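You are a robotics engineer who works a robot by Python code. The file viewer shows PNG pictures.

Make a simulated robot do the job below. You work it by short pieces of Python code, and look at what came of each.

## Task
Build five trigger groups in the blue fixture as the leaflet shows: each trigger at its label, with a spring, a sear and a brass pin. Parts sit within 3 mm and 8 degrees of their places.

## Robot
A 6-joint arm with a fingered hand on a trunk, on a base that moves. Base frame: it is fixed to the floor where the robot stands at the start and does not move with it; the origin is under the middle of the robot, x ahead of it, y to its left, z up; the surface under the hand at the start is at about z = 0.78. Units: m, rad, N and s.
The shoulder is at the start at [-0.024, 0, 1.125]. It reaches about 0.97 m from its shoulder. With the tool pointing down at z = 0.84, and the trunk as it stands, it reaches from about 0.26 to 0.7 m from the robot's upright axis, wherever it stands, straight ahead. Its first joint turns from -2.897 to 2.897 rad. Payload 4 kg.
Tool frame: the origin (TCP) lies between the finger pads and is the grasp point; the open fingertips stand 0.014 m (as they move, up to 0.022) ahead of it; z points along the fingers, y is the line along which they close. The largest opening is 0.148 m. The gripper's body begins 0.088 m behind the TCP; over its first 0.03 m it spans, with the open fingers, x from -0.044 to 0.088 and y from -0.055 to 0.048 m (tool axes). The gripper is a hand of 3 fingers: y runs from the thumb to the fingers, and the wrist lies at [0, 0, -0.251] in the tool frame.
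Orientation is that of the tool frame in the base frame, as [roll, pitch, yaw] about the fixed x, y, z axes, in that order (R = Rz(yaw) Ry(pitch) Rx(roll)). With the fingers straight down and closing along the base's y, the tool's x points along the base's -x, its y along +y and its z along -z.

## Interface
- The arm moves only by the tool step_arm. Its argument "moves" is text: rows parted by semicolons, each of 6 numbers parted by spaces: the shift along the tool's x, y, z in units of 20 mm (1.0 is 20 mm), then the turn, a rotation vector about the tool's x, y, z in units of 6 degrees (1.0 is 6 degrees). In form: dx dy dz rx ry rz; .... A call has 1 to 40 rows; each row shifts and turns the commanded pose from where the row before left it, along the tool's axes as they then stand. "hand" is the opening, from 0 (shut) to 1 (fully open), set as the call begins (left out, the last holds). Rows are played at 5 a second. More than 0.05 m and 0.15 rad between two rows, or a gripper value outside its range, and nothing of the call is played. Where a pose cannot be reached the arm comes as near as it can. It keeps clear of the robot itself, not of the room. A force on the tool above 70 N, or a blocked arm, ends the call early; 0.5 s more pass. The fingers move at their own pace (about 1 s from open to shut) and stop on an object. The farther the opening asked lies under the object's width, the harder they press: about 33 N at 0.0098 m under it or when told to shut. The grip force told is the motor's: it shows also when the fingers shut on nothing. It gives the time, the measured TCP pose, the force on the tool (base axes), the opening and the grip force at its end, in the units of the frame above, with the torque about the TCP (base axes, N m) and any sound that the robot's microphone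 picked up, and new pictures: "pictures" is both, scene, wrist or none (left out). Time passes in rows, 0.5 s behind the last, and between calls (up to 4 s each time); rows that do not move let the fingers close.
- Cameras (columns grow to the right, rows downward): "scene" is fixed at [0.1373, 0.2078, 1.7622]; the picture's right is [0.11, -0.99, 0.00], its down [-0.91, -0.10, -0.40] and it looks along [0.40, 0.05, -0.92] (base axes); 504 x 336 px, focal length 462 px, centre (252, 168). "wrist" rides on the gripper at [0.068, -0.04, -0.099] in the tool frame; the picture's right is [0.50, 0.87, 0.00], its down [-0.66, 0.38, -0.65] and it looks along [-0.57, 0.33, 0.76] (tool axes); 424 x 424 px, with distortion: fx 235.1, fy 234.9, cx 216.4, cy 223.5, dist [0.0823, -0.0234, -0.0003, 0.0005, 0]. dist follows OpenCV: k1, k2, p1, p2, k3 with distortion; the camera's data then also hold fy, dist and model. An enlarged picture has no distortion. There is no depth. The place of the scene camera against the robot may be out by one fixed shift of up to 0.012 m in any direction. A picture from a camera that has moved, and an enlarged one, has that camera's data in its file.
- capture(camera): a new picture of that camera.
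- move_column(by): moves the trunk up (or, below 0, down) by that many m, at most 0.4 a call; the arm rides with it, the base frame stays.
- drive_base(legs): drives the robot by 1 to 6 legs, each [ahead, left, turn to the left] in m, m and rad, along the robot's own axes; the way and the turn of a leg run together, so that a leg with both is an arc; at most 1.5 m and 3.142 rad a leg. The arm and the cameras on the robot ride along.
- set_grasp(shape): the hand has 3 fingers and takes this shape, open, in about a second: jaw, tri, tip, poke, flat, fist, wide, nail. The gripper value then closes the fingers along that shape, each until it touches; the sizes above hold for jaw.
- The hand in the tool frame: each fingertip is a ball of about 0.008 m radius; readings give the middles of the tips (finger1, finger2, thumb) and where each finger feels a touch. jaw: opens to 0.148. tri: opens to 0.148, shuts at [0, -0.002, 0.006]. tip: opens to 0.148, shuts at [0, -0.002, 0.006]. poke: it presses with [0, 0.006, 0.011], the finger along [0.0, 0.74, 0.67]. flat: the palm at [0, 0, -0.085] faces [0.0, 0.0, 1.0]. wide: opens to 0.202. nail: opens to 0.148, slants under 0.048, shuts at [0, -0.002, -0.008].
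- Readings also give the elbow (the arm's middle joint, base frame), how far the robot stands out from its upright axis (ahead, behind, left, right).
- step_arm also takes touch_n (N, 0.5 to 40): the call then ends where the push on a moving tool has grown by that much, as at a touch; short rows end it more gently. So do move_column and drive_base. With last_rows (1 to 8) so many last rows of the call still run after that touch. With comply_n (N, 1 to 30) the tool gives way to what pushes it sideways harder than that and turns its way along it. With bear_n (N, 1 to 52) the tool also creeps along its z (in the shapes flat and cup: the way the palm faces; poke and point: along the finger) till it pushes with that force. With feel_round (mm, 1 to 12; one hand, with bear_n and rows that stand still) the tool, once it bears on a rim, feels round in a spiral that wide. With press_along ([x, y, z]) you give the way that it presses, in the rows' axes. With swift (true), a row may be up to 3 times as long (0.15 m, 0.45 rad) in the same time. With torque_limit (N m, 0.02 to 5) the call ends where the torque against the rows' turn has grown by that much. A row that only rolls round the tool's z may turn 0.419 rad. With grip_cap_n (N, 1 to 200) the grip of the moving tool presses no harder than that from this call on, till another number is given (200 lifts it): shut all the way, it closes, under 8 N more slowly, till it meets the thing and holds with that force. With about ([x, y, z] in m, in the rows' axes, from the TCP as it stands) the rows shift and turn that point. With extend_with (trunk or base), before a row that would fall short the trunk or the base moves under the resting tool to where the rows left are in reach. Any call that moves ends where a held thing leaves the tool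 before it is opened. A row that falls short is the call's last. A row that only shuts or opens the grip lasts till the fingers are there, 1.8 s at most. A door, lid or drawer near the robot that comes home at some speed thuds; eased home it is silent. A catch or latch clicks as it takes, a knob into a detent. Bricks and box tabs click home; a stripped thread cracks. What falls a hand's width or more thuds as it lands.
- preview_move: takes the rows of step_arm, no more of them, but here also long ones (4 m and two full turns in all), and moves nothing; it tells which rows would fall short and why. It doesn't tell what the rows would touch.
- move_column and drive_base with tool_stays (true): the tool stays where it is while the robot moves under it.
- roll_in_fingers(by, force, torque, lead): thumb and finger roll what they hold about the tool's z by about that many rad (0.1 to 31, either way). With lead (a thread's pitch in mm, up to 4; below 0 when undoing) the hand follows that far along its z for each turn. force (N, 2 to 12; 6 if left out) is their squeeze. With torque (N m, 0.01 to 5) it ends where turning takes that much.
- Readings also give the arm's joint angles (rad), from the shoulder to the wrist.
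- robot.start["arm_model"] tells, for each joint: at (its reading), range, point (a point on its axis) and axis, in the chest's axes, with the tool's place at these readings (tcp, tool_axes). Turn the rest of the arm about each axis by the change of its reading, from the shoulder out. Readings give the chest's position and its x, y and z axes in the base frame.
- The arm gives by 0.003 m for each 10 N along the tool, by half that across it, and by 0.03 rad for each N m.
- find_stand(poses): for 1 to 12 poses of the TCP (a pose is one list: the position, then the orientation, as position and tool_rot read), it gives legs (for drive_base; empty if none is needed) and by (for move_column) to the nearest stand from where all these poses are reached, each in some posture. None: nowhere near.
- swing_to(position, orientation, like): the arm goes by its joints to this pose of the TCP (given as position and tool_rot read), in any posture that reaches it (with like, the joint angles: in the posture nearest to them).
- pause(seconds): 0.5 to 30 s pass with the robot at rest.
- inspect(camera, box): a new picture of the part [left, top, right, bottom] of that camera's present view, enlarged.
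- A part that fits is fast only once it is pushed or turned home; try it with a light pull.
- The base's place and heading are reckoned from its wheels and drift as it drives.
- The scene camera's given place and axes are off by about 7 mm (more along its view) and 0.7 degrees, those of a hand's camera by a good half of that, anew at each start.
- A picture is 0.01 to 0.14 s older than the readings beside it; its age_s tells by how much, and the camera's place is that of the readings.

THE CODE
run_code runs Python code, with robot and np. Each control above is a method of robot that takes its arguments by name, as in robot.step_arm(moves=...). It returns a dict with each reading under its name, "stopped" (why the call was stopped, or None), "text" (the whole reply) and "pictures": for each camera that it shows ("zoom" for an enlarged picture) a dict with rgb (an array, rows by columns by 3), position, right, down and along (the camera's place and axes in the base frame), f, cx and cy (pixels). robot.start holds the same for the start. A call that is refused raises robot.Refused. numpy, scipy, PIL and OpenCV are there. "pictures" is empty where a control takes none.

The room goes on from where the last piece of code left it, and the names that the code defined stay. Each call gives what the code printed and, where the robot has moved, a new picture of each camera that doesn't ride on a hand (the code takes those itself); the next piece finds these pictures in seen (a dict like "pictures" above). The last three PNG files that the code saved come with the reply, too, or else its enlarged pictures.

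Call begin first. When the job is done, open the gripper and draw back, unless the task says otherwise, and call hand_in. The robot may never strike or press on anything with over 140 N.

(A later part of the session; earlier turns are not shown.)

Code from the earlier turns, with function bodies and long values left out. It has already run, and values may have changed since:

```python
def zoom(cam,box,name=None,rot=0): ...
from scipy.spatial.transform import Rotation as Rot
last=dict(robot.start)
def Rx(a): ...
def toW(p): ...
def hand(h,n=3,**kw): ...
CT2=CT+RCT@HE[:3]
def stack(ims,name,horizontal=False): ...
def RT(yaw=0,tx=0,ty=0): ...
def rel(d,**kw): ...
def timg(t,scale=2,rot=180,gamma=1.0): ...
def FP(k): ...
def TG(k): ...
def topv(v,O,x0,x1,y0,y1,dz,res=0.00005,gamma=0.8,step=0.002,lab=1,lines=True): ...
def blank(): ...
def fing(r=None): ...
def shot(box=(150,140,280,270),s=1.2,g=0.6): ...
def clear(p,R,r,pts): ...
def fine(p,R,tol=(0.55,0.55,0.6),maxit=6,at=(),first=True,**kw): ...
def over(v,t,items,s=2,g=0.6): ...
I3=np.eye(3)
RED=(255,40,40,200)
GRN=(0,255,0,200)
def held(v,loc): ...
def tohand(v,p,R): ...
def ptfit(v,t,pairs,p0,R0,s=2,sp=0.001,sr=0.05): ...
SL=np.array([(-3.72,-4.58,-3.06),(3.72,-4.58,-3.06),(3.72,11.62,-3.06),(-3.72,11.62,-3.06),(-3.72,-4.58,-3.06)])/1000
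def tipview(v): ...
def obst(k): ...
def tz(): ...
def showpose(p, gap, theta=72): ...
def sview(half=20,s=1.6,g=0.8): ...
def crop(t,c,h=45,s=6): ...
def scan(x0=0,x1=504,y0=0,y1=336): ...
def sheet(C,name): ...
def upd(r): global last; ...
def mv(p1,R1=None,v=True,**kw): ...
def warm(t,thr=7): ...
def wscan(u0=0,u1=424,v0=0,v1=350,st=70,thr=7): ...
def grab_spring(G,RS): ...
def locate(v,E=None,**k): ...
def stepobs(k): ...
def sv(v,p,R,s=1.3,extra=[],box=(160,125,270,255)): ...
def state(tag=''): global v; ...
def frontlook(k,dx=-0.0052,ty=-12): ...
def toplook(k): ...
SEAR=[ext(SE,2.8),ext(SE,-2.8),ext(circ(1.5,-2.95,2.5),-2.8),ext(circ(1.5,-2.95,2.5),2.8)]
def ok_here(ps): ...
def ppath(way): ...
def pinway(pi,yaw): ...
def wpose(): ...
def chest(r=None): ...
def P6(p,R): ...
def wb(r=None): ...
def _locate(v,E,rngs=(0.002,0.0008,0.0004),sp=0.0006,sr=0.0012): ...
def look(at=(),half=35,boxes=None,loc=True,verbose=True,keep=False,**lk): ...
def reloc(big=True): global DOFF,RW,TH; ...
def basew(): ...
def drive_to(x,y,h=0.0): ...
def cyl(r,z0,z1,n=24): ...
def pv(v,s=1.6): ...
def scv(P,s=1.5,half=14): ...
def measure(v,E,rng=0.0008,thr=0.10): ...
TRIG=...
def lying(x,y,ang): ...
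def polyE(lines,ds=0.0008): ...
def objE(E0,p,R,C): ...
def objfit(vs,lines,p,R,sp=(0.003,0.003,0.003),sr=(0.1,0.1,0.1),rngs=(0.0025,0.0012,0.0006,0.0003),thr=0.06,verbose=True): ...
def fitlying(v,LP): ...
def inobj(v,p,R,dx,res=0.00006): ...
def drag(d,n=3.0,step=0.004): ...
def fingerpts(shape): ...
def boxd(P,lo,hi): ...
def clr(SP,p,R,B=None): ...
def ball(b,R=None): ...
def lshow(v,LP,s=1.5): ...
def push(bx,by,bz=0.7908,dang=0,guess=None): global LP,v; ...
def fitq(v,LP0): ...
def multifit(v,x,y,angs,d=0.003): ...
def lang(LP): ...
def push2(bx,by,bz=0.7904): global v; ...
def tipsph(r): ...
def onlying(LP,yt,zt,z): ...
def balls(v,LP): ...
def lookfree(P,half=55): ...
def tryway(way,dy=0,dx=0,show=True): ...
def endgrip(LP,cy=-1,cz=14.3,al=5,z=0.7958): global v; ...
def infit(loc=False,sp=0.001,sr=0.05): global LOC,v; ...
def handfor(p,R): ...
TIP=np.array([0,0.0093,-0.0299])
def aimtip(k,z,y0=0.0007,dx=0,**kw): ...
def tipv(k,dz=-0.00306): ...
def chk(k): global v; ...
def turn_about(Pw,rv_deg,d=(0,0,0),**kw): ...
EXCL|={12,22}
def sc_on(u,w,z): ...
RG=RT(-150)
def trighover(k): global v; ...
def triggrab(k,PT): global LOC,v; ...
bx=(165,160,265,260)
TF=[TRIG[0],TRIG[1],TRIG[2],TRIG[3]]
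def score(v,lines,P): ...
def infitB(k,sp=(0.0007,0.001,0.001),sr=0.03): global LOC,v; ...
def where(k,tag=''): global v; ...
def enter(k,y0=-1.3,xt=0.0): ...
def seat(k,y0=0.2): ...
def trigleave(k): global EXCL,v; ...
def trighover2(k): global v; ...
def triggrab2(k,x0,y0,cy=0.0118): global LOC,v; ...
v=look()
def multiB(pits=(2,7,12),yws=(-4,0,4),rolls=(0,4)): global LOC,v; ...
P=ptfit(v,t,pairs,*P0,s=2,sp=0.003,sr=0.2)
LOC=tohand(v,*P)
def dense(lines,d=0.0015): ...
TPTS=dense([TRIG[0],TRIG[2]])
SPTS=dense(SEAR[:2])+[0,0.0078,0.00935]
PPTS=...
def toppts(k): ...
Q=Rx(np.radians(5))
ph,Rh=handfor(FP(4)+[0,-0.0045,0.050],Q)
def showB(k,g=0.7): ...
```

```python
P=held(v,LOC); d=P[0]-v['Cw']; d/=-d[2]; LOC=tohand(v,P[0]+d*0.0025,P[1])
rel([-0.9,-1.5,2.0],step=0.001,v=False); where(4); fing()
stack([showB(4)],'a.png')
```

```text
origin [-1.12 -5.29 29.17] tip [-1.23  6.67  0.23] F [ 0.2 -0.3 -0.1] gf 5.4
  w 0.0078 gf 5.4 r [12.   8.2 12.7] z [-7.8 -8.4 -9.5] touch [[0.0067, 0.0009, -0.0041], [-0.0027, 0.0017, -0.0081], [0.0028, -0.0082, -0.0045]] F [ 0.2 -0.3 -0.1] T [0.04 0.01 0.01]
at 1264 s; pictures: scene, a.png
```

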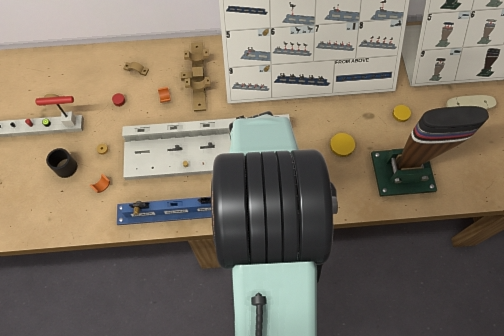

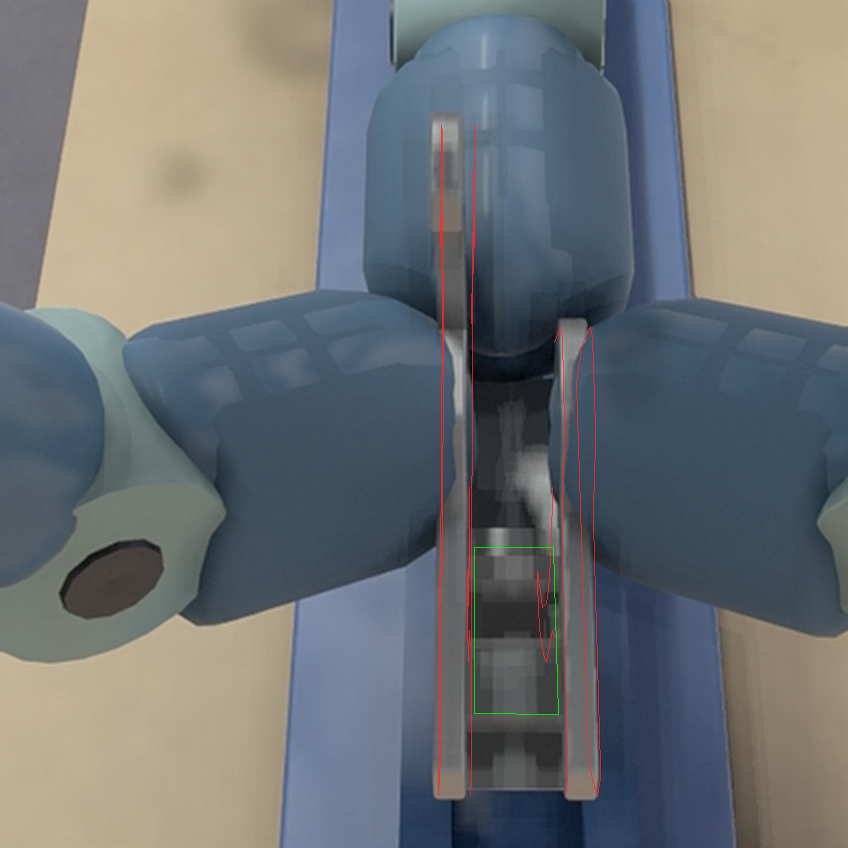

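```python
t=v['tiles'][-1]
XP=[(-4.15,19.6,27.5),(-4.15,12.45,24.55),(-4.15,13.0,12.3),(4.15,13.5,11.5),(-4.15,-16.9,3.5),(4.15,-16.9,3.5)]
P=ptfit(v,t,list(zip(XP,[(446,115),(447,233),(451,329),(572,319),(449,799),(581,799)])),*held(v,LOC),s=2,sp=0.005,sr=0.2)
print(np.round(np.degrees(Rot.from_matrix(P[1]).as_rotvec()),1),balls(v,P).tolist()); LOC=tohand(v,*P)
o,tp=where(4)
r=rel([0,0,-7],step=0.0007,touch_n=2.0,v=False); o,tp=where(4,'probe'); print(r['stopped'])
stack([showB(4)],'a.png')
```

```text
shift [-0.18 -1.05  1.99] turn deg [-1.9 -1.2 -0.1] res 2.5
[ 3.3 -1.   0.1] [[-11.3, 9.0, 6.5], [-0.9, 23.1, 3.9], [10.1, 9.2, 7.5]]
 origin [-1.29 -6.32 31.12] tip [-0.77  4.69  1.82] F [-0.  -0.3  0.4] gf 5.9
probe origin [-0.29 -8.26 22.92] tip [ 0.25  2.71 -6.4 ] F [-0.4  0.1 -0.8] gf 5.3
None
at 1268 s; pictures: scene, a.png
```

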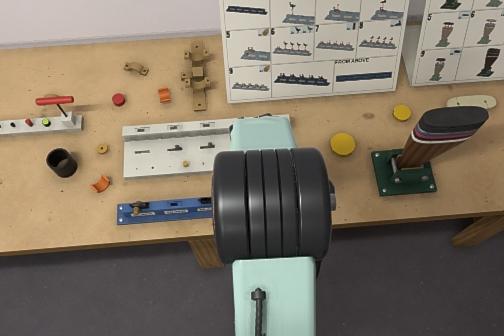

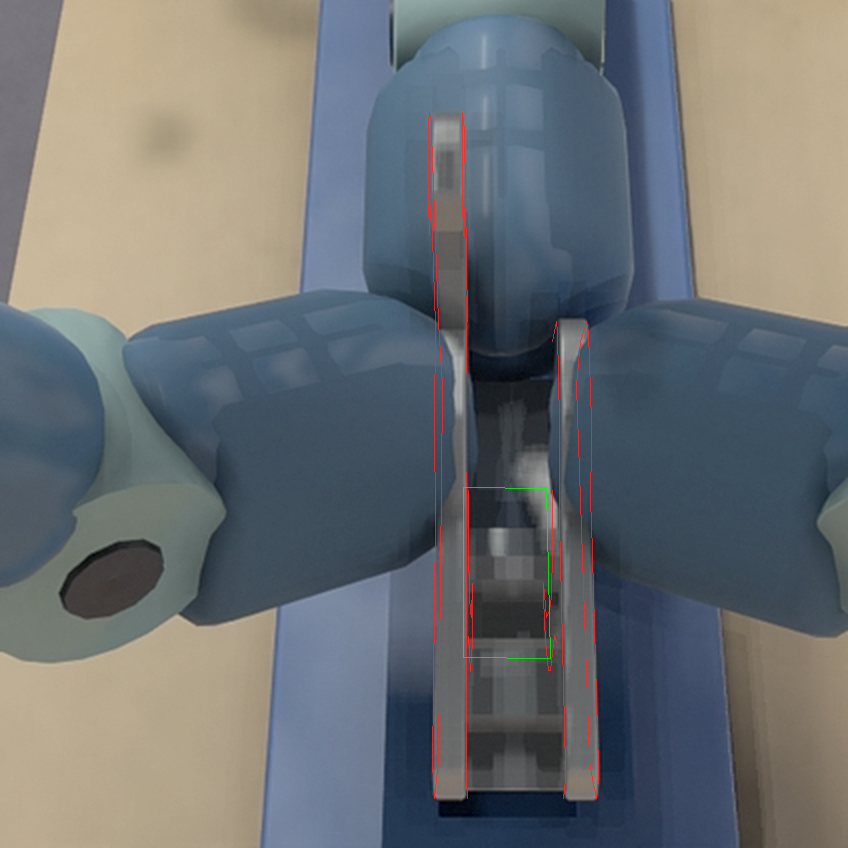

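```python
PKR=np.array([[-5.6,-17.2,0],[5.6,-17.2,0],[5.6,17.2,0],[-5.6,17.2,0],[-5.6,-17.2,0]])/1000
def showB(k,g=0.7,s=1.6):
    t=zoom('wrist',[165,160,275,290]); v['tiles'].append(t)
    return over(v,t,[(TF+TRIG[7:],*held(v,LOC),RED),([SL,PKR],FP(k),I3,GRN)],s=s,g=g)
ims=[showB(4)]
for d in ((-0.3,3,-4),(0,2,-5)):
    r=rel(d,step=0.001,touch_n=2.0,v=False); o,tp=where(4); print(r['stopped'],v['q']); ims.append(showB(4))
    if r['stopped']: break
stack(ims,'a.png',True)
```

```text
origin [-0.26 -3.1  19.61] tip [ 0.26  7.91 -9.69] F [-0.4  0.5 -0. ] gf 5.5
None (141, 0.84)
 origin [-0.66 -1.44 15.48] tip [ -0.16   9.56 -13.83] F [-0.3  0.  -0.3] gf 6.7
None (139, 0.83)
at 1272 s; pictures: scene
```

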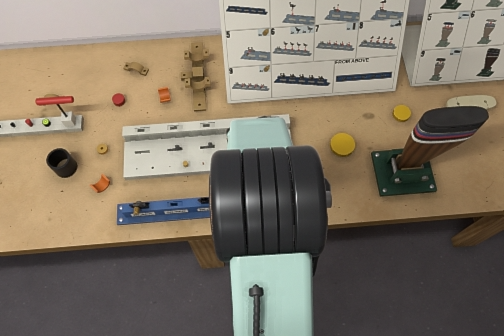

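```python
print([i.size for i in ims]); stack([i.resize((i.width*3//4,i.height*3//4)) for i in ims],'a.png',True)
```

```text
[(678, 678), (678, 678), (678, 678)]
at 1272 s; pictures: a.png
```

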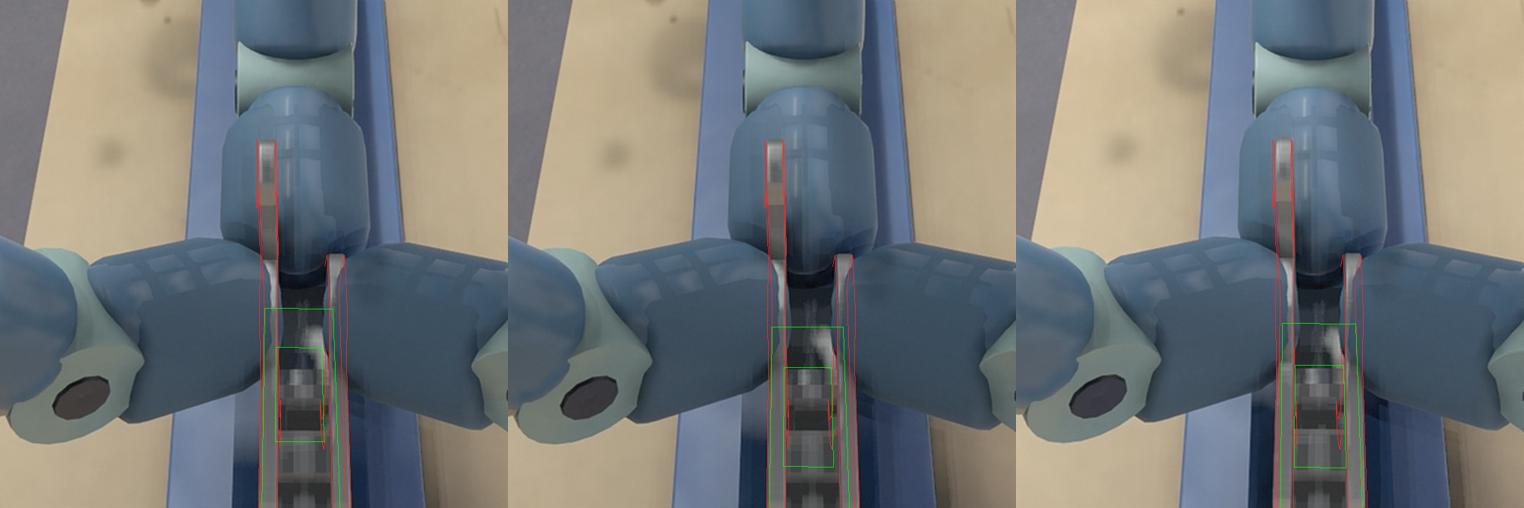

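```python
def showB(k,g=0.7,s=1.6):
    t=zoom('wrist',[160,160,280,280]); v['tiles'].append(t)
    return over(v,t,[(TF+TRIG[7:],*held(v,LOC),RED),([SL,PKR],FP(k),I3,GRN)],s=s,g=g)
r=rel([0.3,0,-9.5],step=0.002,touch_n=2.0,v=False); o,tp=where(4); print(r['stopped'],v['q']); a=showB(4)
nb=TPTS+FP(3)
print('top',clear(v['pt'],v['Rt'],[11,8,14],toppts(4)),'nb',clear(v['pt'],v['Rt'],16.5,nb))
if not r['stopped']:
    r=rel([-o[0]*0.7,(-1-o[1])*0.7,2.0-o[2]],step=0.001,touch_n=2.0,v=False); o,tp=where(4); print(r['stopped'],v['q']); fing()
print('top',clear(v['pt'],v['Rt'],[11,8,14],toppts(4)),'nb',clear(v['pt'],v['Rt'],16.5,nb))
stack([a,showB(4)],'a.png',True)
```

```text
origin [-0.68 -0.24  4.98] tip [ -0.16  10.75 -24.33] F [ 0.7 -0.2 -0.5] gf 6.5
None (140, 0.76)
top [4.1 1.8 3.7] nb [39.2  0.6 38.1]
t 1274.8 pW [513.8 116.7 825.5] F [-0.5 -0.2  0.2] gf 7.6 stopped in row 4: the force on the tool changed by as much a
 origin [-0.51 -2.47  3.42] tip [  0.04   8.51 -25.9 ] F [0.5 0.5 0.1] gf 7.8
stopped in row 4: the force on the tool changed by as much as was asked; the commanded pose now lies on the row's line, as far along as the tool got (138, 0.72)
  w 0.0079 gf 7.8 r [10.8  8.2 12.7] z [-8.1 -8.4 -9.5] touch [[0.0071, 0.0003, -0.0041], [-0.0002, 0.0042, -0.0078], [0.0018, -0.0094, -0.0043]] F [0.5 0.5 0.1] T [-0.02  0.   -0.01] 
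top [2.5 0.3 2.3] nb [41.1  0.3 40.1]
at 1275 s; pictures: scene, a.png
```

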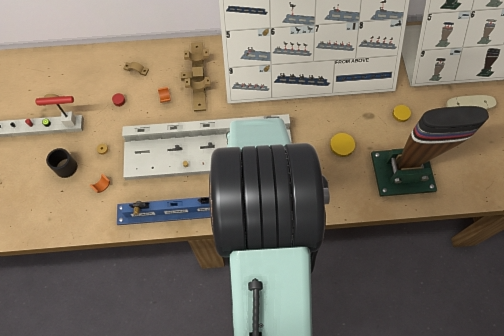

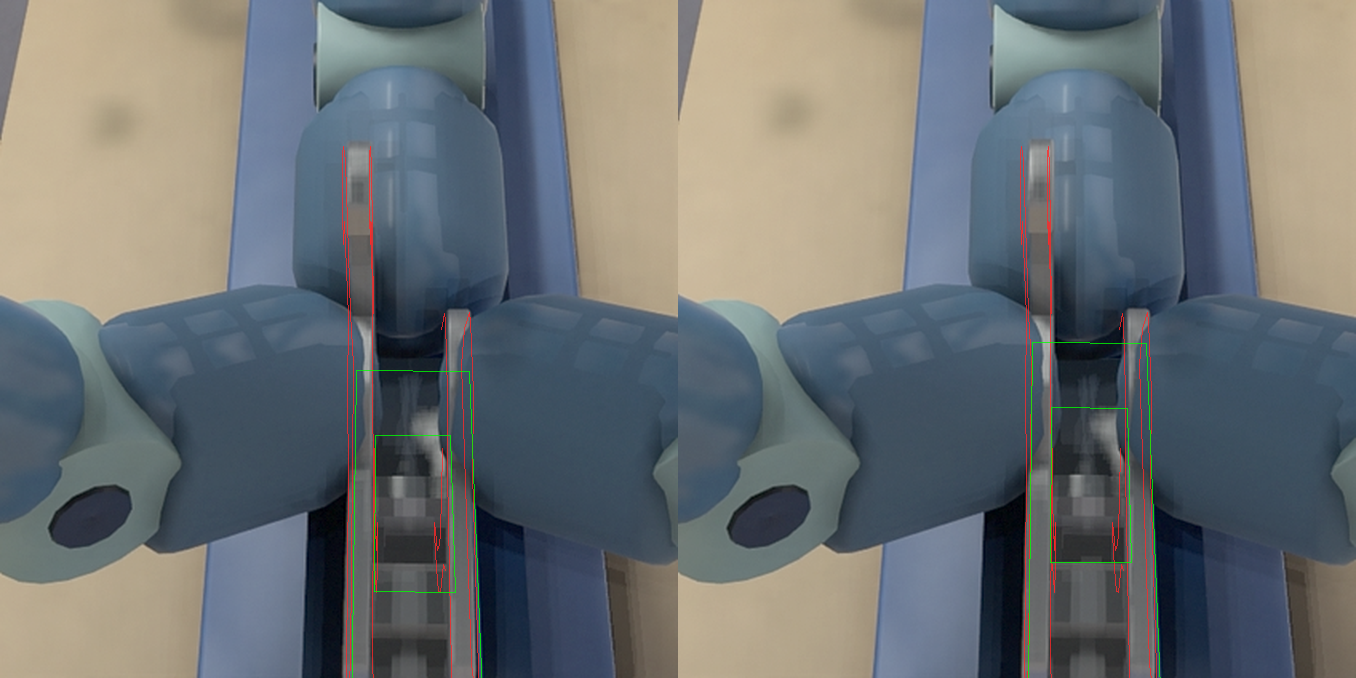

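```python
hand(0.105,n=4); fing(); a=shot((160,160,280,280),g=0.7)
r=rel([0,0.5,12],step=0.002,touch_n=2.0,v=False); fing(); print(r['stopped'])
if not r['stopped']:
    hand(0.16,n=3); r=rel([0,0,30],step=0.004,touch_n=2.0,v=False); print(r['stopped'])
    EXCL|={14,24}
stack([a,shot((160,160,280,280),g=0.7)],'a.png',True)
```

```text
w 0.016 gf 0.1 r [14.9 15.3 16.1] z [-7.8 -8.6 -8.7] touch [None, [-0.0355, 0.0227, -0.0106], None] F [ 0.  -0.3 -0.1] T [ 0.02 -0.01  0.02] 
  w 0.016 gf 0.1 r [14.9 15.3 16.1] z [-7.8 -8.3 -8.7] touch None F [-0.4 -0.2  0.3] T [-0.03  0.01 -0.01] 
None
None
at 1282 s; pictures: scene, a.png
```

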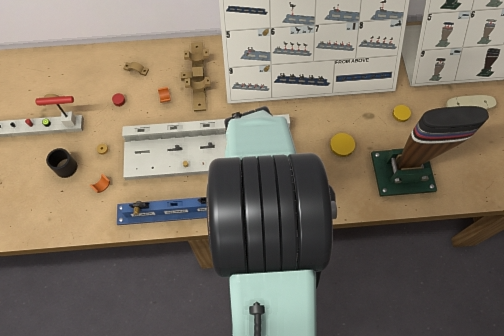

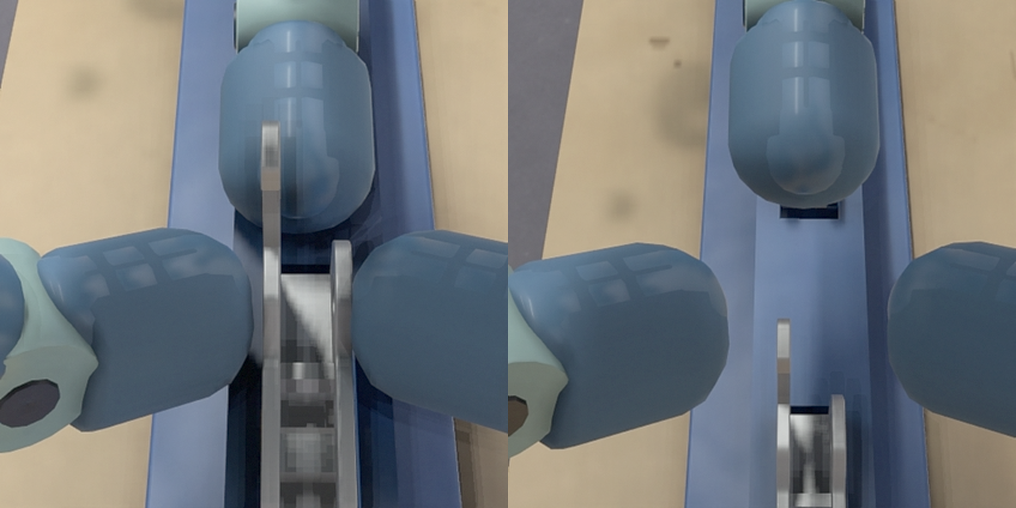

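```python
p=wpose()[0]; mv([p[0],p[1],0.885],RT(30),v=False); hand(0.24,n=3)
TOFF={}
def front(k,sear=False):
    global v
    mv(FP(k)+[0.03,0.005,0.052],RT(-30,0,-12),v=False); v=look(at=[FP(k)+[0,0.004,0.013]],half=42,verbose=False)
    P=objfit(v,[TRIG[0][1:-1],TRIG[4],TRIG[2][1:-1]],FP(k),I3,sp=(0.0004,0.002,0.001),sr=(0.05,0.01,0.02),verbose=False)
    TOFF[k]=P[0]-FP(k); print(k,v['q'],'offset',np.round(TOFF[k]*1000,2),np.round(np.degrees(Rot.from_matrix(P[1]).as_rotvec()),1))
    return over(v,v['tiles'][-1],[([TRIG[0],TRIG[4],TRIG[2]],*P,GRN)],s=1.3,g=0.6)
stack([front(k) for k in (4,3,2)][::-1],'a.png',True)
```

```text
4 (302, 0.9) offset [-0.14 -0.95 -0.77] [-0.9  0.5 -0.4]
3 (393, 0.91) offset [0.03 0.45 0.05] [-0.6  0.3 -1.1]
2 (512, 0.91) offset [ 0.21  0.38 -0.56] [-0.9  0.5 -0.1]
at 1290 s; pictures: scene, a.png
```

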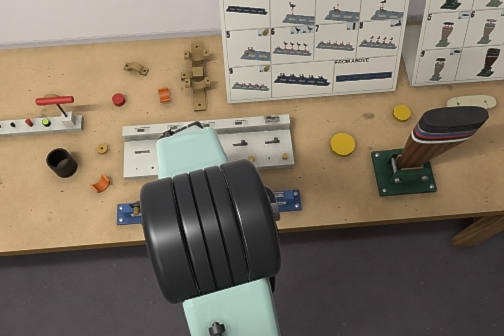

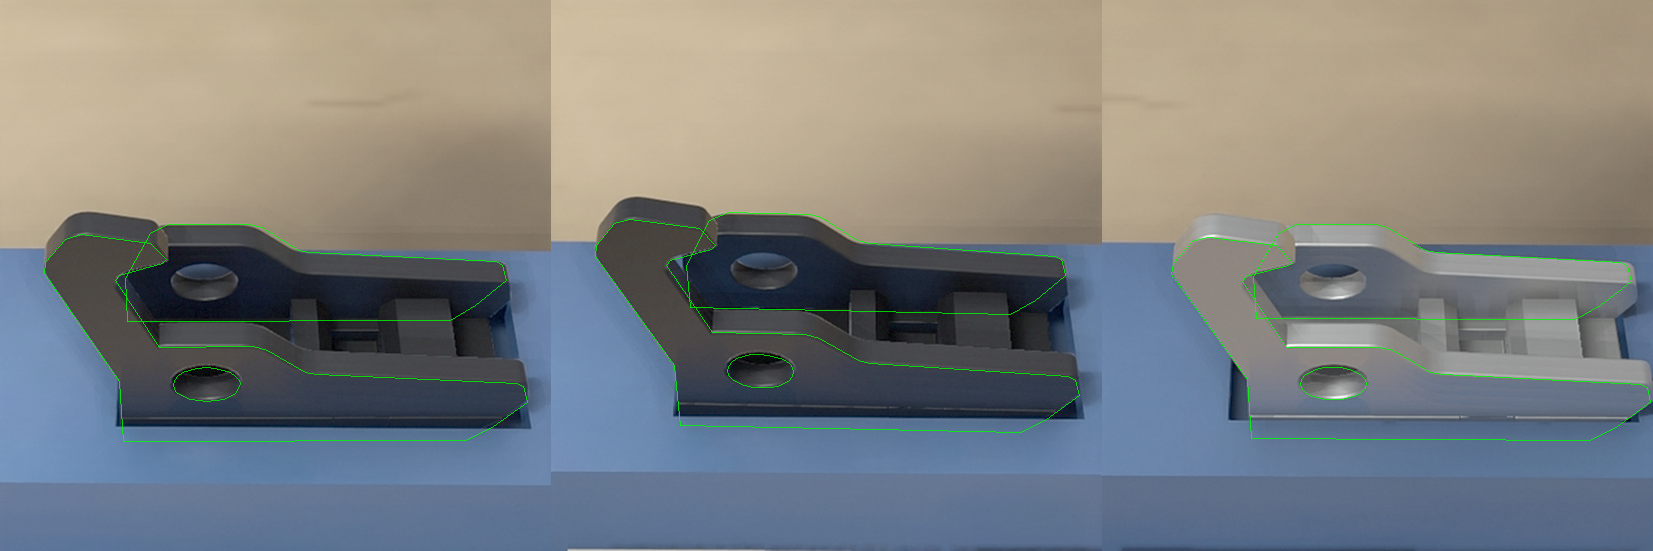

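```python
p=wpose()[0]; mv([p[0]+0.02,p[1],0.90],RT(-90),v=False)
PT=trighover(4)
```

```text
look: TCP [703.65  94.83 852.38] corr [-0.1  0.2 -0.3  0.1 -0.9  0.4] edges (120, 0.97)
fit shift [-0.06  0.02 -0.39] turn [ 0.2 -0.1  0.2] n 246 / 302 inl 0.67
offset [-0.06  0.02 -0.39]
at 1297 s; pictures: scene, a.png
```

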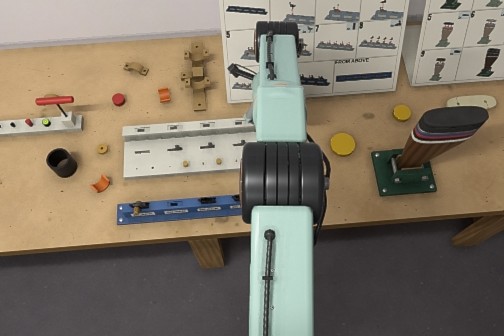

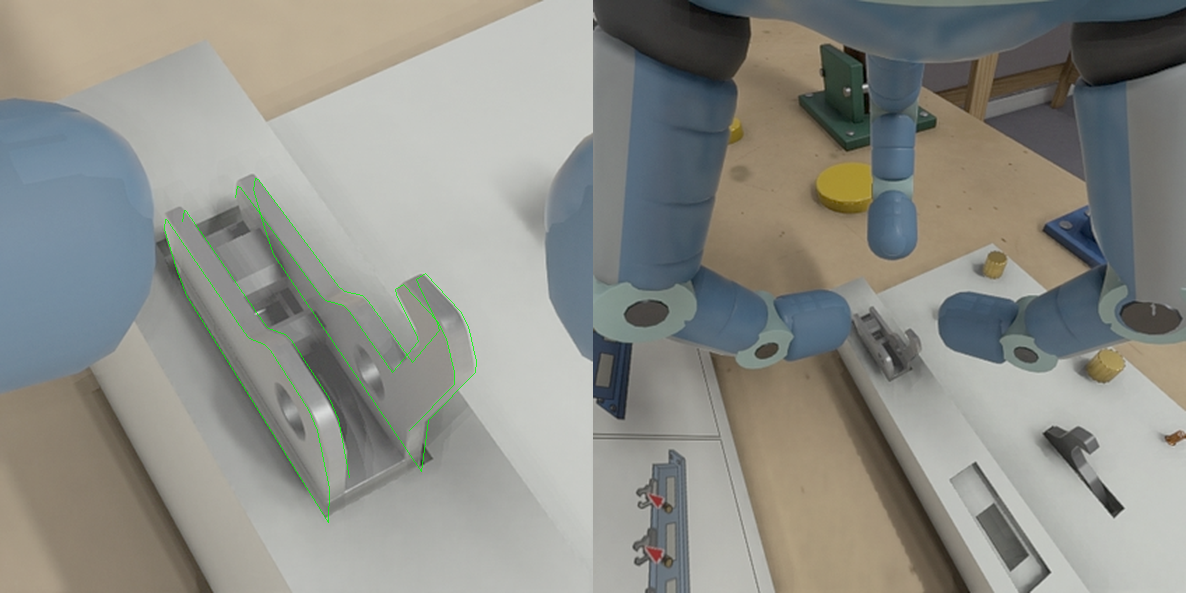

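```python
PT=(TG(4)+[0,0.0,0],I3)
def triggrabA(k,PT):
    global v,LOC
    G=np.r_[PT[0][:2],TG(k)[2]]+[-0.004,0.0012,0.0001]
    v=fine(G+[0,0,0.031],RG,tol=(0.7,0.7,1))
    r=mv(G+[0,0,0.003],RG,step=0.004,touch_n=2.5,v=False)
    if r['stopped']: print(r['stopped']); fing(); raise RuntimeError('touch')
    v=fine(G+[0,0,0.0002],RG,tol=(0.6,0.6,0.5),touch_n=2.5); fing(); LOC=tohand(v,*PT); print('TCP-part',np.round((v['pt']-PT[0])*1000,2))
    hand(0.14,n=4,grip_cap_n=8); hand(0.0,n=6); fing()
triggrabA(4,PT)
a=shot(bx,g=0.9); rel([0,0,12],step=0.003,v=False); fing(); rel([0,0,22],step=0.004,v=False); fing(); b_=shot(bx,g=0.9)
upd(robot.pause(seconds=4)); fing(); c=shot(bx,g=0.9)
stack([a,b_,c],'a.png',True)
```

```text
err [-0.15  0.28  0.19] [-4.5 -1.9  1. ] 119 F [ 0.1 -0.   0.2]
  err [ 0.72 -0.43  1.37] [-4.9 -1.6  1.3] 98 F [-0.2 -0.3  0.1]
  err [ 0.74 -0.41  0.42] [-4.9 -1.9  1.3] 99 F [ 0.2 -0.1  0.1]
  err [-0.22  0.58 -0.22] [-4.5 -1.7  1.3] 105 F [ 0.2 -0.1  1. ]
  w 0.0341 gf 0.1 r [25.7 25.7 25.6] z [-7.5 -8.1 -7.9] touch [None, None, [0.0041, -0.0204, 0.0001]] F [ 0.2 -0.1  1. ] T [ 0.01  0.03 -0.01] 
TCP-part [-4.22  1.78  0.08]
  w 0.0157 gf 5.1 r [15.7 12.6 15.2] z [-9.2 -9.6 -8.3] touch [[0.0084, 0.0054, -0.0089], [-0.0051, 0.0073, -0.0051], [0.0048, -0.0111, -0.0082]] F [-0.  -0.3  0. ] T [-0.01  0.    0.02] 
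  w 0.0157 gf 5.3 r [15.7 12.6 15.2] z [-9.2 -9.6 -8.3] touch [[0.0075, 0.0046, -0.0087], [-0.0046, 0.0074, -0.0042], [0.0049, -0.0107, -0.0089]] F [ 0.4 -0.6 -0.2] T [-0.01  0.02 -0.03] 
  w 0.0157 gf 5.3 r [15.7 12.6 15.2] z [-9.2 -9.8 -8.3] touch [[0.008, 0.005, -0.0087], [-0.005, 0.0077, -0.0053], [0.0056, -0.0106, -0.0082]] F [-0.7  0.7 -0.2] T [-0.01 -0.01  0.01] 
  w 0.0157 gf 6.0 r [15.7 12.6 15.2] z [-9.2 -9.8 -8.3] touch [[0.0081, 0.0054, -0.0092], [-0.0052, 0.007, -0.0054], [0.006, -0.0117, -0.0081]] F [ 0.1  0.1 -0.3] T [-0.01  0.02  0.03]
at 1314 s; pictures: scene, a.png
```

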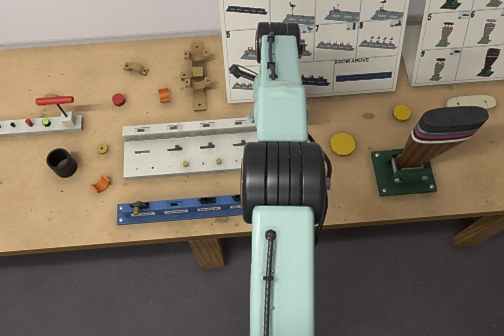

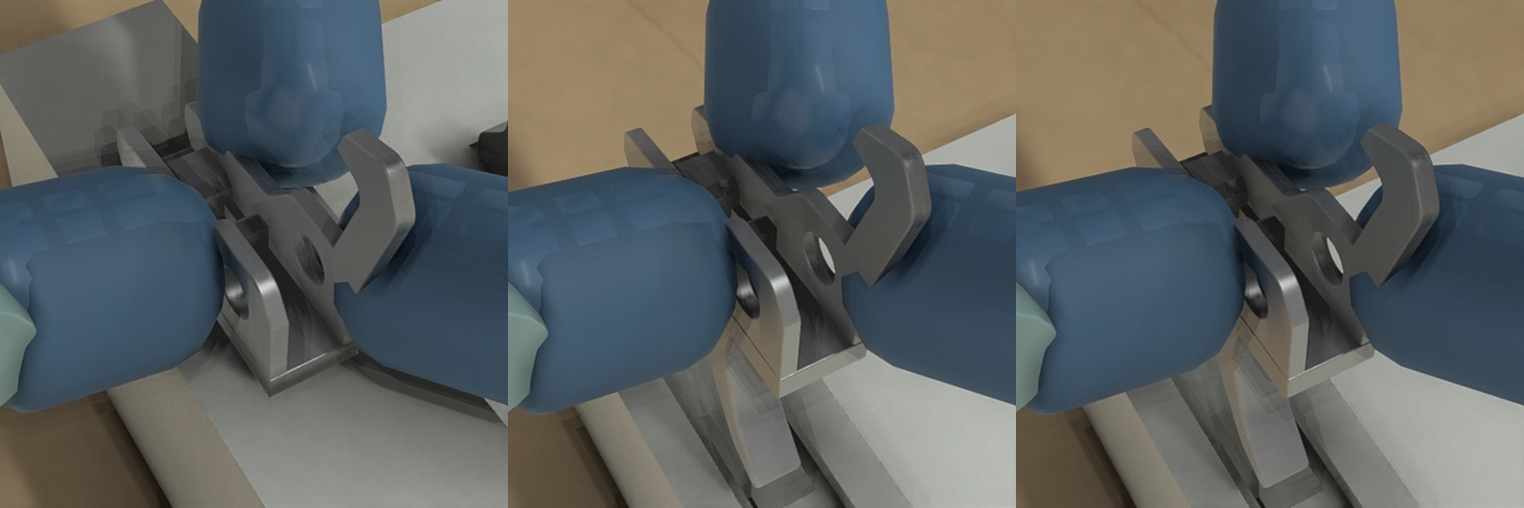

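```python
rel([0,0,28],step=0.005,v=False)
ph,Rh=handfor(FP(1)+[0,-0.001,0.052],I3)
mv(ph+[0.06,0,0.005],Rh,step=0.02,v=False); mv(ph,Rh,step=0.012,v=False); fing()
mv(ph+[0,0,-0.018],Rh,step=0.005,v=False)
where(1)
t=zoom('wrist',[165,145,275,255]); v['tiles'].append(t)
stack([over(v,t,[(TF+TRIG[7:],*held(v,LOC),RED),([SL,PKR],FP(1),I3,GRN)],s=2,g=0.7),timg(t,2,gamma=0.7)],'a.png',True)
```

```text
w 0.0157 gf 5.7 r [15.5 12.6 14.5] z [ -9.1  -9.8 -10.1] touch [[0.0084, 0.0055, -0.0083], [-0.0048, 0.0069, -0.0045], [0.0051, -0.0123, -0.0103]] F [-0.4  0.1  0.2] T [0.   0.02 0.  ] 
 origin [ 0.38 -3.04 33.1 ] tip [0.38 6.22 3.18] F [-0.2 -0.1 -0.8] gf 5.9
at 1322 s; pictures: scene, a.png
```

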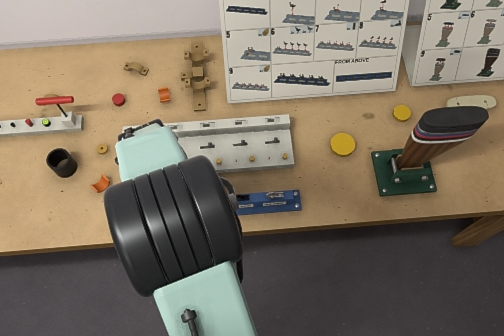

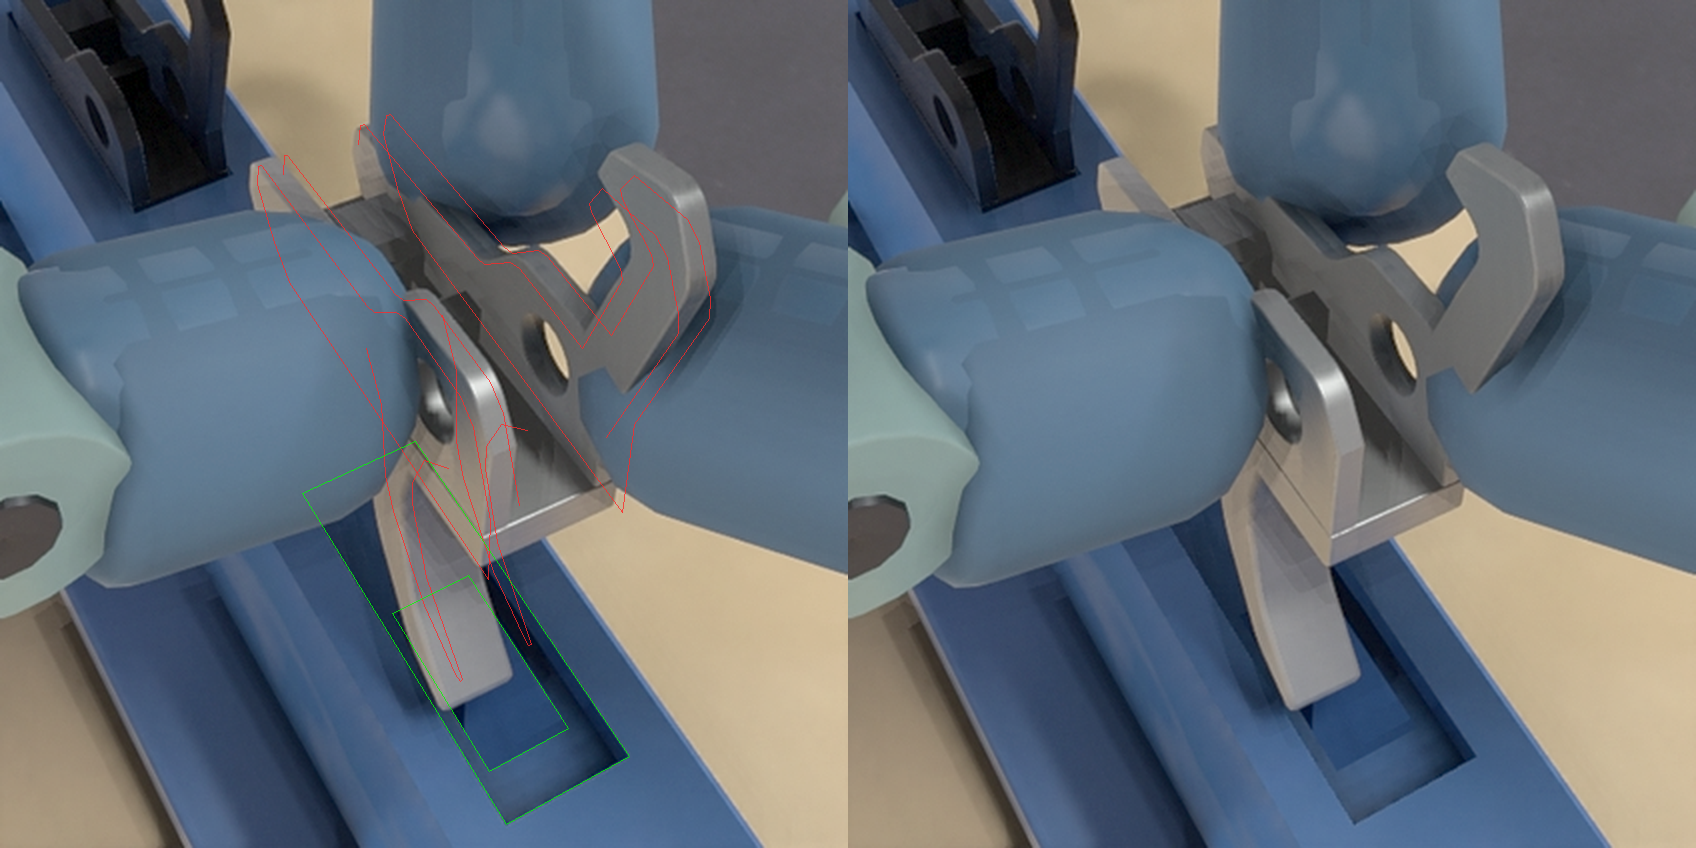

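```python
XA=[(5.2,16.3,-2.9),(-5.2,16.3,-2.9),(5.2,-16,6.4),(3.1,-16,6.4),(-3.1,12.9,26.3),(-5.2,13.4,27),(3,9.7,-29.6),(-3,9.7,-29.6)]
P=ptfit(v,t,list(zip(XA,[(482,566),(615,503),(251,167),(274,157),(601,163),(636,143),(443,710),(512,678)])),*held(v,LOC),s=2,sp=0.002,sr=0.15)
print(np.round(np.degrees(Rot.from_matrix(P[1]).as_rotvec()),1),balls(v,P).tolist()); LOC=tohand(v,*P)
print(np.round((P[0]-FP(1))*1000,2),np.round((P[0]+P[1]@TIP-FP(1))*1000,2))
stack([over(v,t,[(TF+TRIG[7:],*held(v,LOC),RED),([SL,PKR],FP(1),I3,GRN)],s=2,g=0.7)],'a.png',True)
```

```text
shift [ 0.72 -0.15  0.04] turn deg [ 3.4 -4.1  0.9] res 3.0
[ 3.3 -4.1  1. ] [[11.1, 1.6, 7.9], [-11.1, -7.3, 11.4], [-11.8, 15.0, 10.1]]
[ 1.1  -3.18 33.14] [3.03 7.83 3.89]
at 1322 s; pictures: a.png
```

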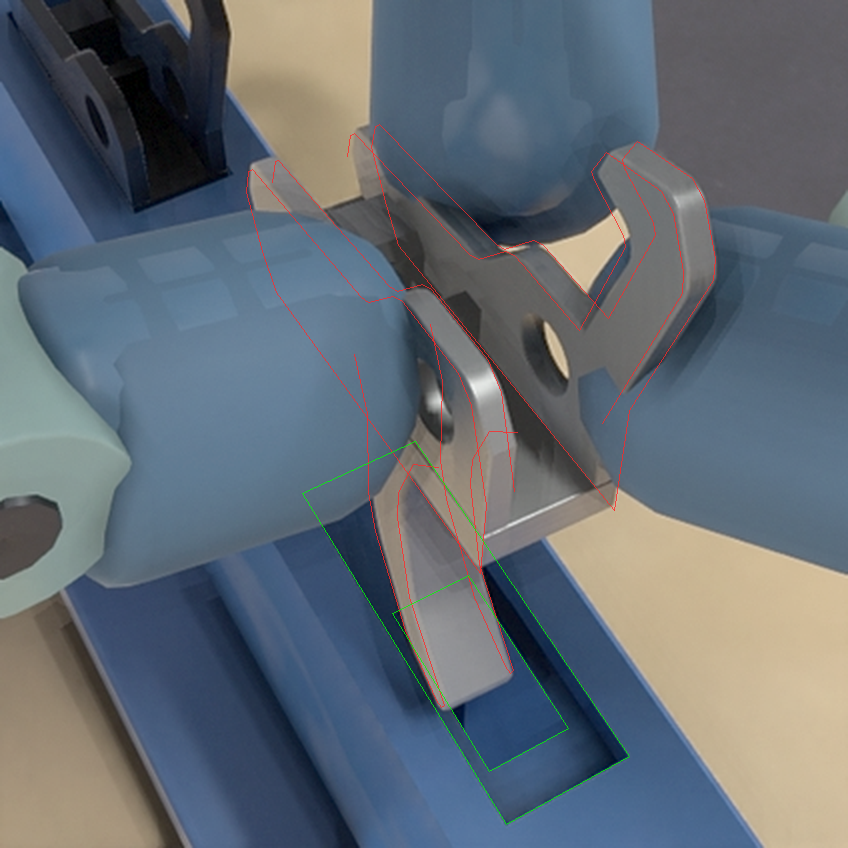

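```python
def showA(k,s=2):
    t=zoom('wrist',[165,145,275,255]); v['tiles'].append(t)
    return over(v,t,[(TF+TRIG[7:],*held(v,LOC),RED),([SL,PKR],FP(k),I3,GRN)],s=s,g=0.7)
ph,Rh=handfor(FP(1)+[0,-0.0012,0.0325],I3); mv(ph,Rh,step=0.002,astep=0.02,v=False)
o,tp=where(1)
for i in range(5):
    d=np.array([-tp[0],-1.2-o[1],-1.2-tp[2]])
    if abs(d[0])<0.4 and abs(d[1])<1.0 and abs(d[2])<1.0: break
    rel(d*[0.9,0.8,0.9],step=0.002,touch_n=2.5,v=False); o,tp=where(1,'hover')
stack([showA(1)],'a.png')
```

```text
origin [-1.11 -0.97 32.63] tip [-1.17  8.31  2.72] F [-0.2  0.1 -0.1] gf 6.0
hover origin [-0.14 -1.   29.8 ] tip [-0.18  8.27 -0.1 ] F [-0.6  0.3 -0.4] gf 6.3
hover origin [-0.11 -1.   28.72] tip [-0.15  8.27 -1.19] F [ 0.  -0.3 -0.3] gf 5.1
at 1326 s; pictures: scene, a.png
```

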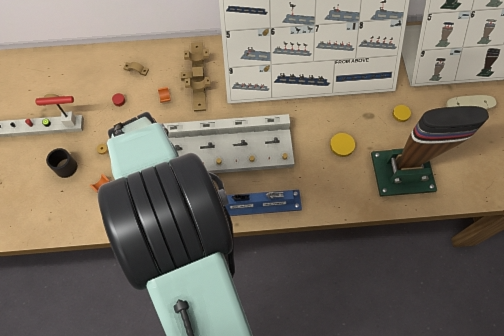

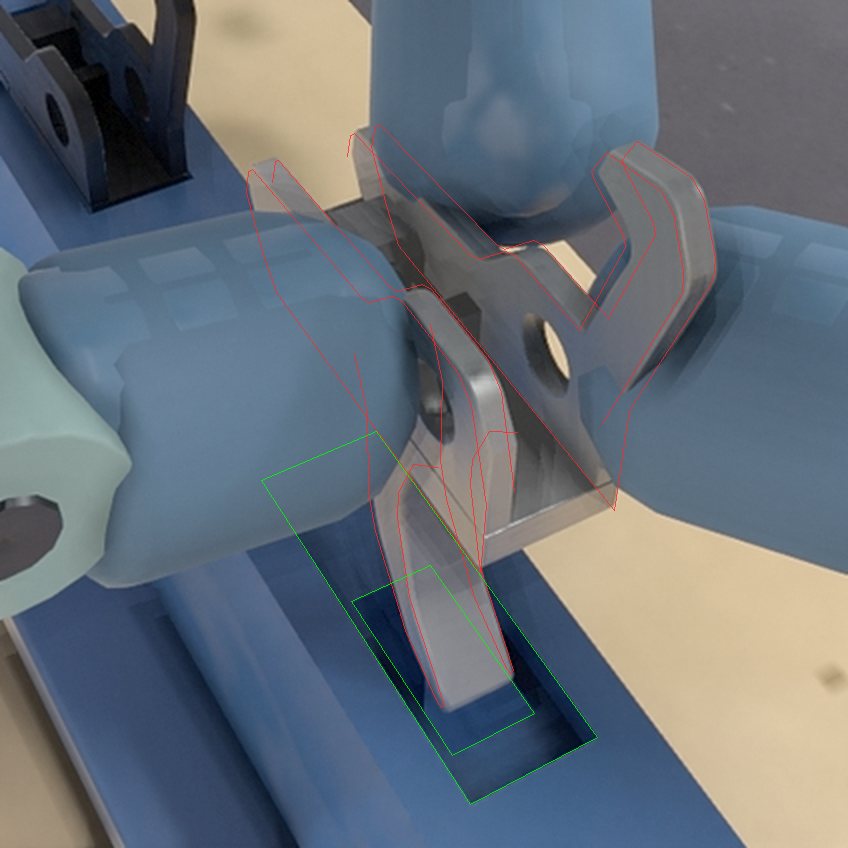

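```python
r=rel([0,0,-5],step=0.001,touch_n=2.2,v=False); o,tp=where(1,'in?'); print(r['stopped']); a=showA(1,1.6)
ims=[a]
if not r['stopped'] and tp[2]<-4.5 and abs(toW(last['mean force'])[2])<1:
    seat(1,y0=0.0); ims.append(showA(1,1.6))
stack(ims,'a.png',True)
```

```text
in? origin [-0.28 -0.94 23.87] tip [-0.32  8.33 -6.04] F [-0.8  0.  -0.2] gf 5.8
None
 origin [-0.28 -0.94 23.85] tip [-0.33  8.34 -6.06] F [ 0.4 -0.5 -0.5] gf 5.7
rim origin [-0.65  0.84  4.26] tip [ -0.71  10.11 -25.64] F [ 0.2 -0.3 -0.1] gf 5.4
None
rim origin [0.28 0.67 4.18] tip [  0.22   9.95 -25.72] F [-0.8  0.1 -0.1] gf 6.0
rim origin [ 0.18 -0.29  4.09] tip [  0.13   8.99 -25.81] F [-0.2 -0.5 -0.6] gf 5.4
seat origin [ 0.29 -0.88  2.03] tip [  0.24   8.38 -27.88] F [-0.2  0.  -0.7] gf 6.6
None
  w 0.0156 gf 6.6 r [15.2 12.1 14.7] z [ -8.8  -9.4 -10. ] touch [[0.0081, 0.0049, -0.0084], [-0.0045, 0.0059, -0.0045], [0.0052, -0.0106, -0.0083]] F [-0.2  0.  -0.7] T [-0.    0.03  0.02]
at 1335 s; pictures: scene, a.png
```

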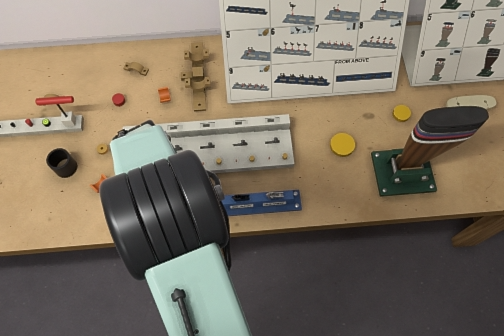

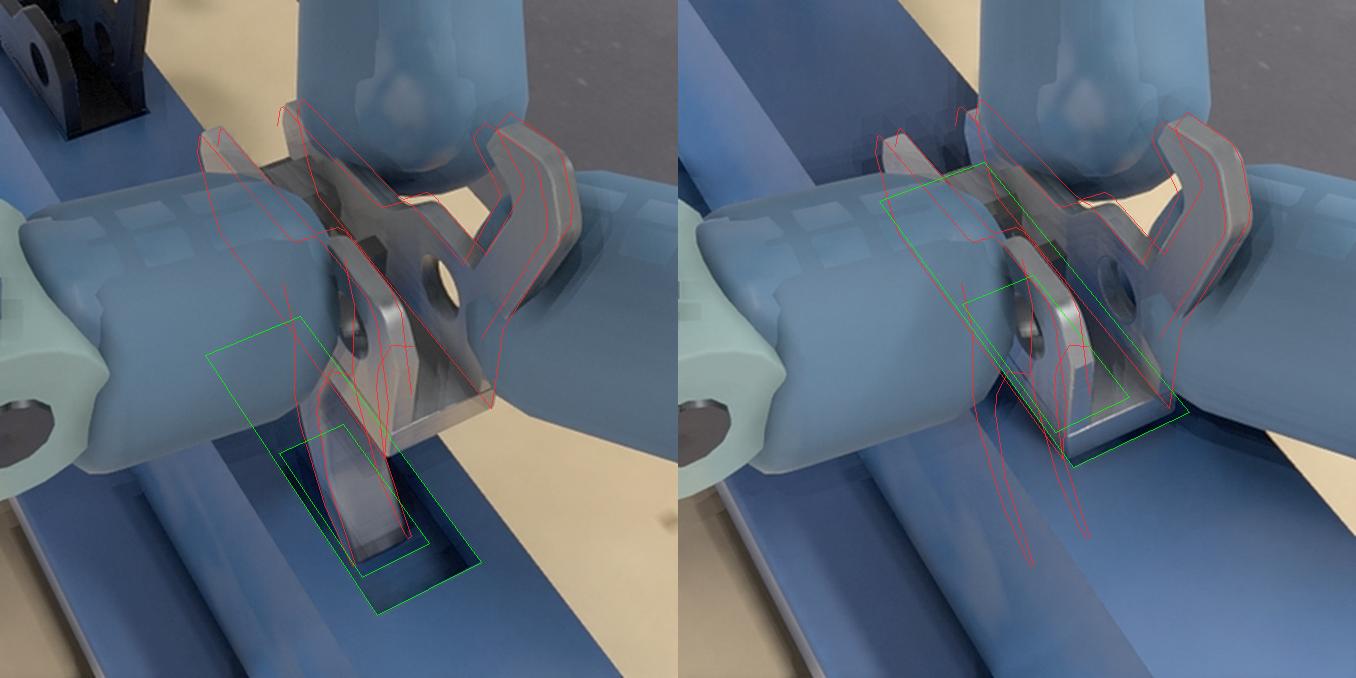

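```python
r=rel([0,0.5,-1.5],step=0.0008,touch_n=2.2,v=False); where(1)
print('clear',clear(v['pt'],v['Rt'],26,np.r_[np.r_[TPTS,SPTS,PPTS]+FP(0),TPTS+FP(2)]))
hand(0.15,n=3); hand(0.24,n=3); fing(); EXCL|={11,21}
r=rel([0,0,38],step=0.004,touch_n=2.5,v=False); print(r['stopped'])
if not r['stopped']:
    p=wpose()[0]; mv([p[0],p[1],0.885],RT(-90),v=False)
    stack([front(1)],'a.png')
```

```text
origin [0.18 0.07 0.95] tip [  0.12   9.32 -28.96] F [-0.8 -0.7 -0.2] gf 6.9
clear [44.1 15.8 15.2]
  w 0.0347 gf 0.0 r [25.7 25.3 24.4] z [-7.5 -8.5 -8. ] touch None F [-0.2 -0.1 -0.1] T [-0.06 -0.01 -0.01] 
None
1 (398, 0.93) offset [ 0.15  0.8  -0.33] [-1.6  0.5 -1.7]
at 1345 s; pictures: scene, a.png
```

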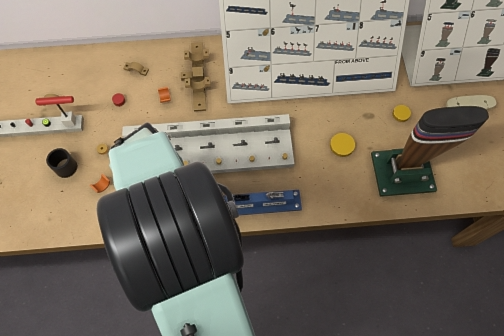

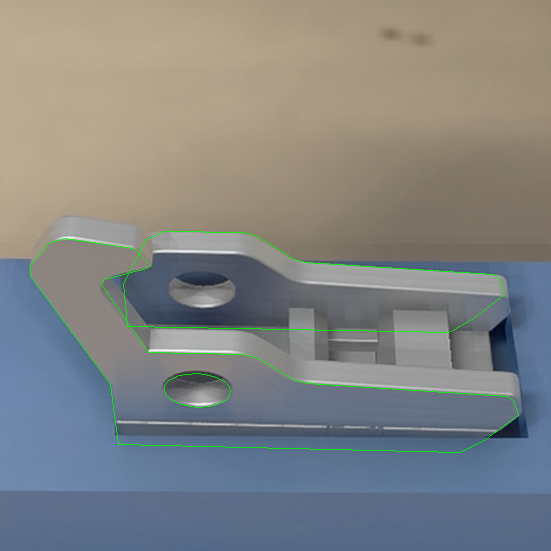

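```python
p=wpose()[0]; mv([p[0],p[1],0.89],RT(-90),v=False)
ims=[]; TP={}; TV={}
for k in (1,2,3,4):
    p1=FP(k)+[0,0.002,0]-RT(-150)@CT2; p1[2]=0.875
    mv(p1,RT(-150),v=False); v=look(at=[FP(k)+[0,0.003,0.01]],verbose=False,half=40); TV[k]=v
    P=objfit(v,[TRIG[0][1:-1],TRIG[1],TRIG[2][1:-1],TRIG[3]],FP(k)+[0,TOFF[k][1],0],I3,sp=(0.0005,0.001,0.00005),sr=(0.002,0.002,0.03),rngs=(0.0008,0.0005,0.0003),verbose=False); TP[k]=P
    print(k,v['q'],np.round((P[0]-FP(k))*1000,2),np.round(np.degrees(Rot.from_matrix(P[1]).as_rotvec()),1))
    ims.append(topv(v,FP(k),-0.008,0.008,-0.020,0.020,0.0039,res=0.00005,gamma=0.45 if k in (2,3) else 0.9))
stack([stack(ims[:2],None,True),stack(ims[2:],None,True)],'a.png')
```

```text
1 (154, 0.99) [-0.07  0.66  0.  ] [-0.   0.  -1.1]
2 (140, 0.98) [0.11 0.36 0.  ] [-0.  -0.   0.6]
3 (89, 1.0) [ 0.14 -0.44  0.01] [-0.   0.  -0.7]
4 (30, 1.0) [-0.35 -0.92 -0.  ] [-0.  0. -0.]
at 1355 s; pictures: scene, a.png
```

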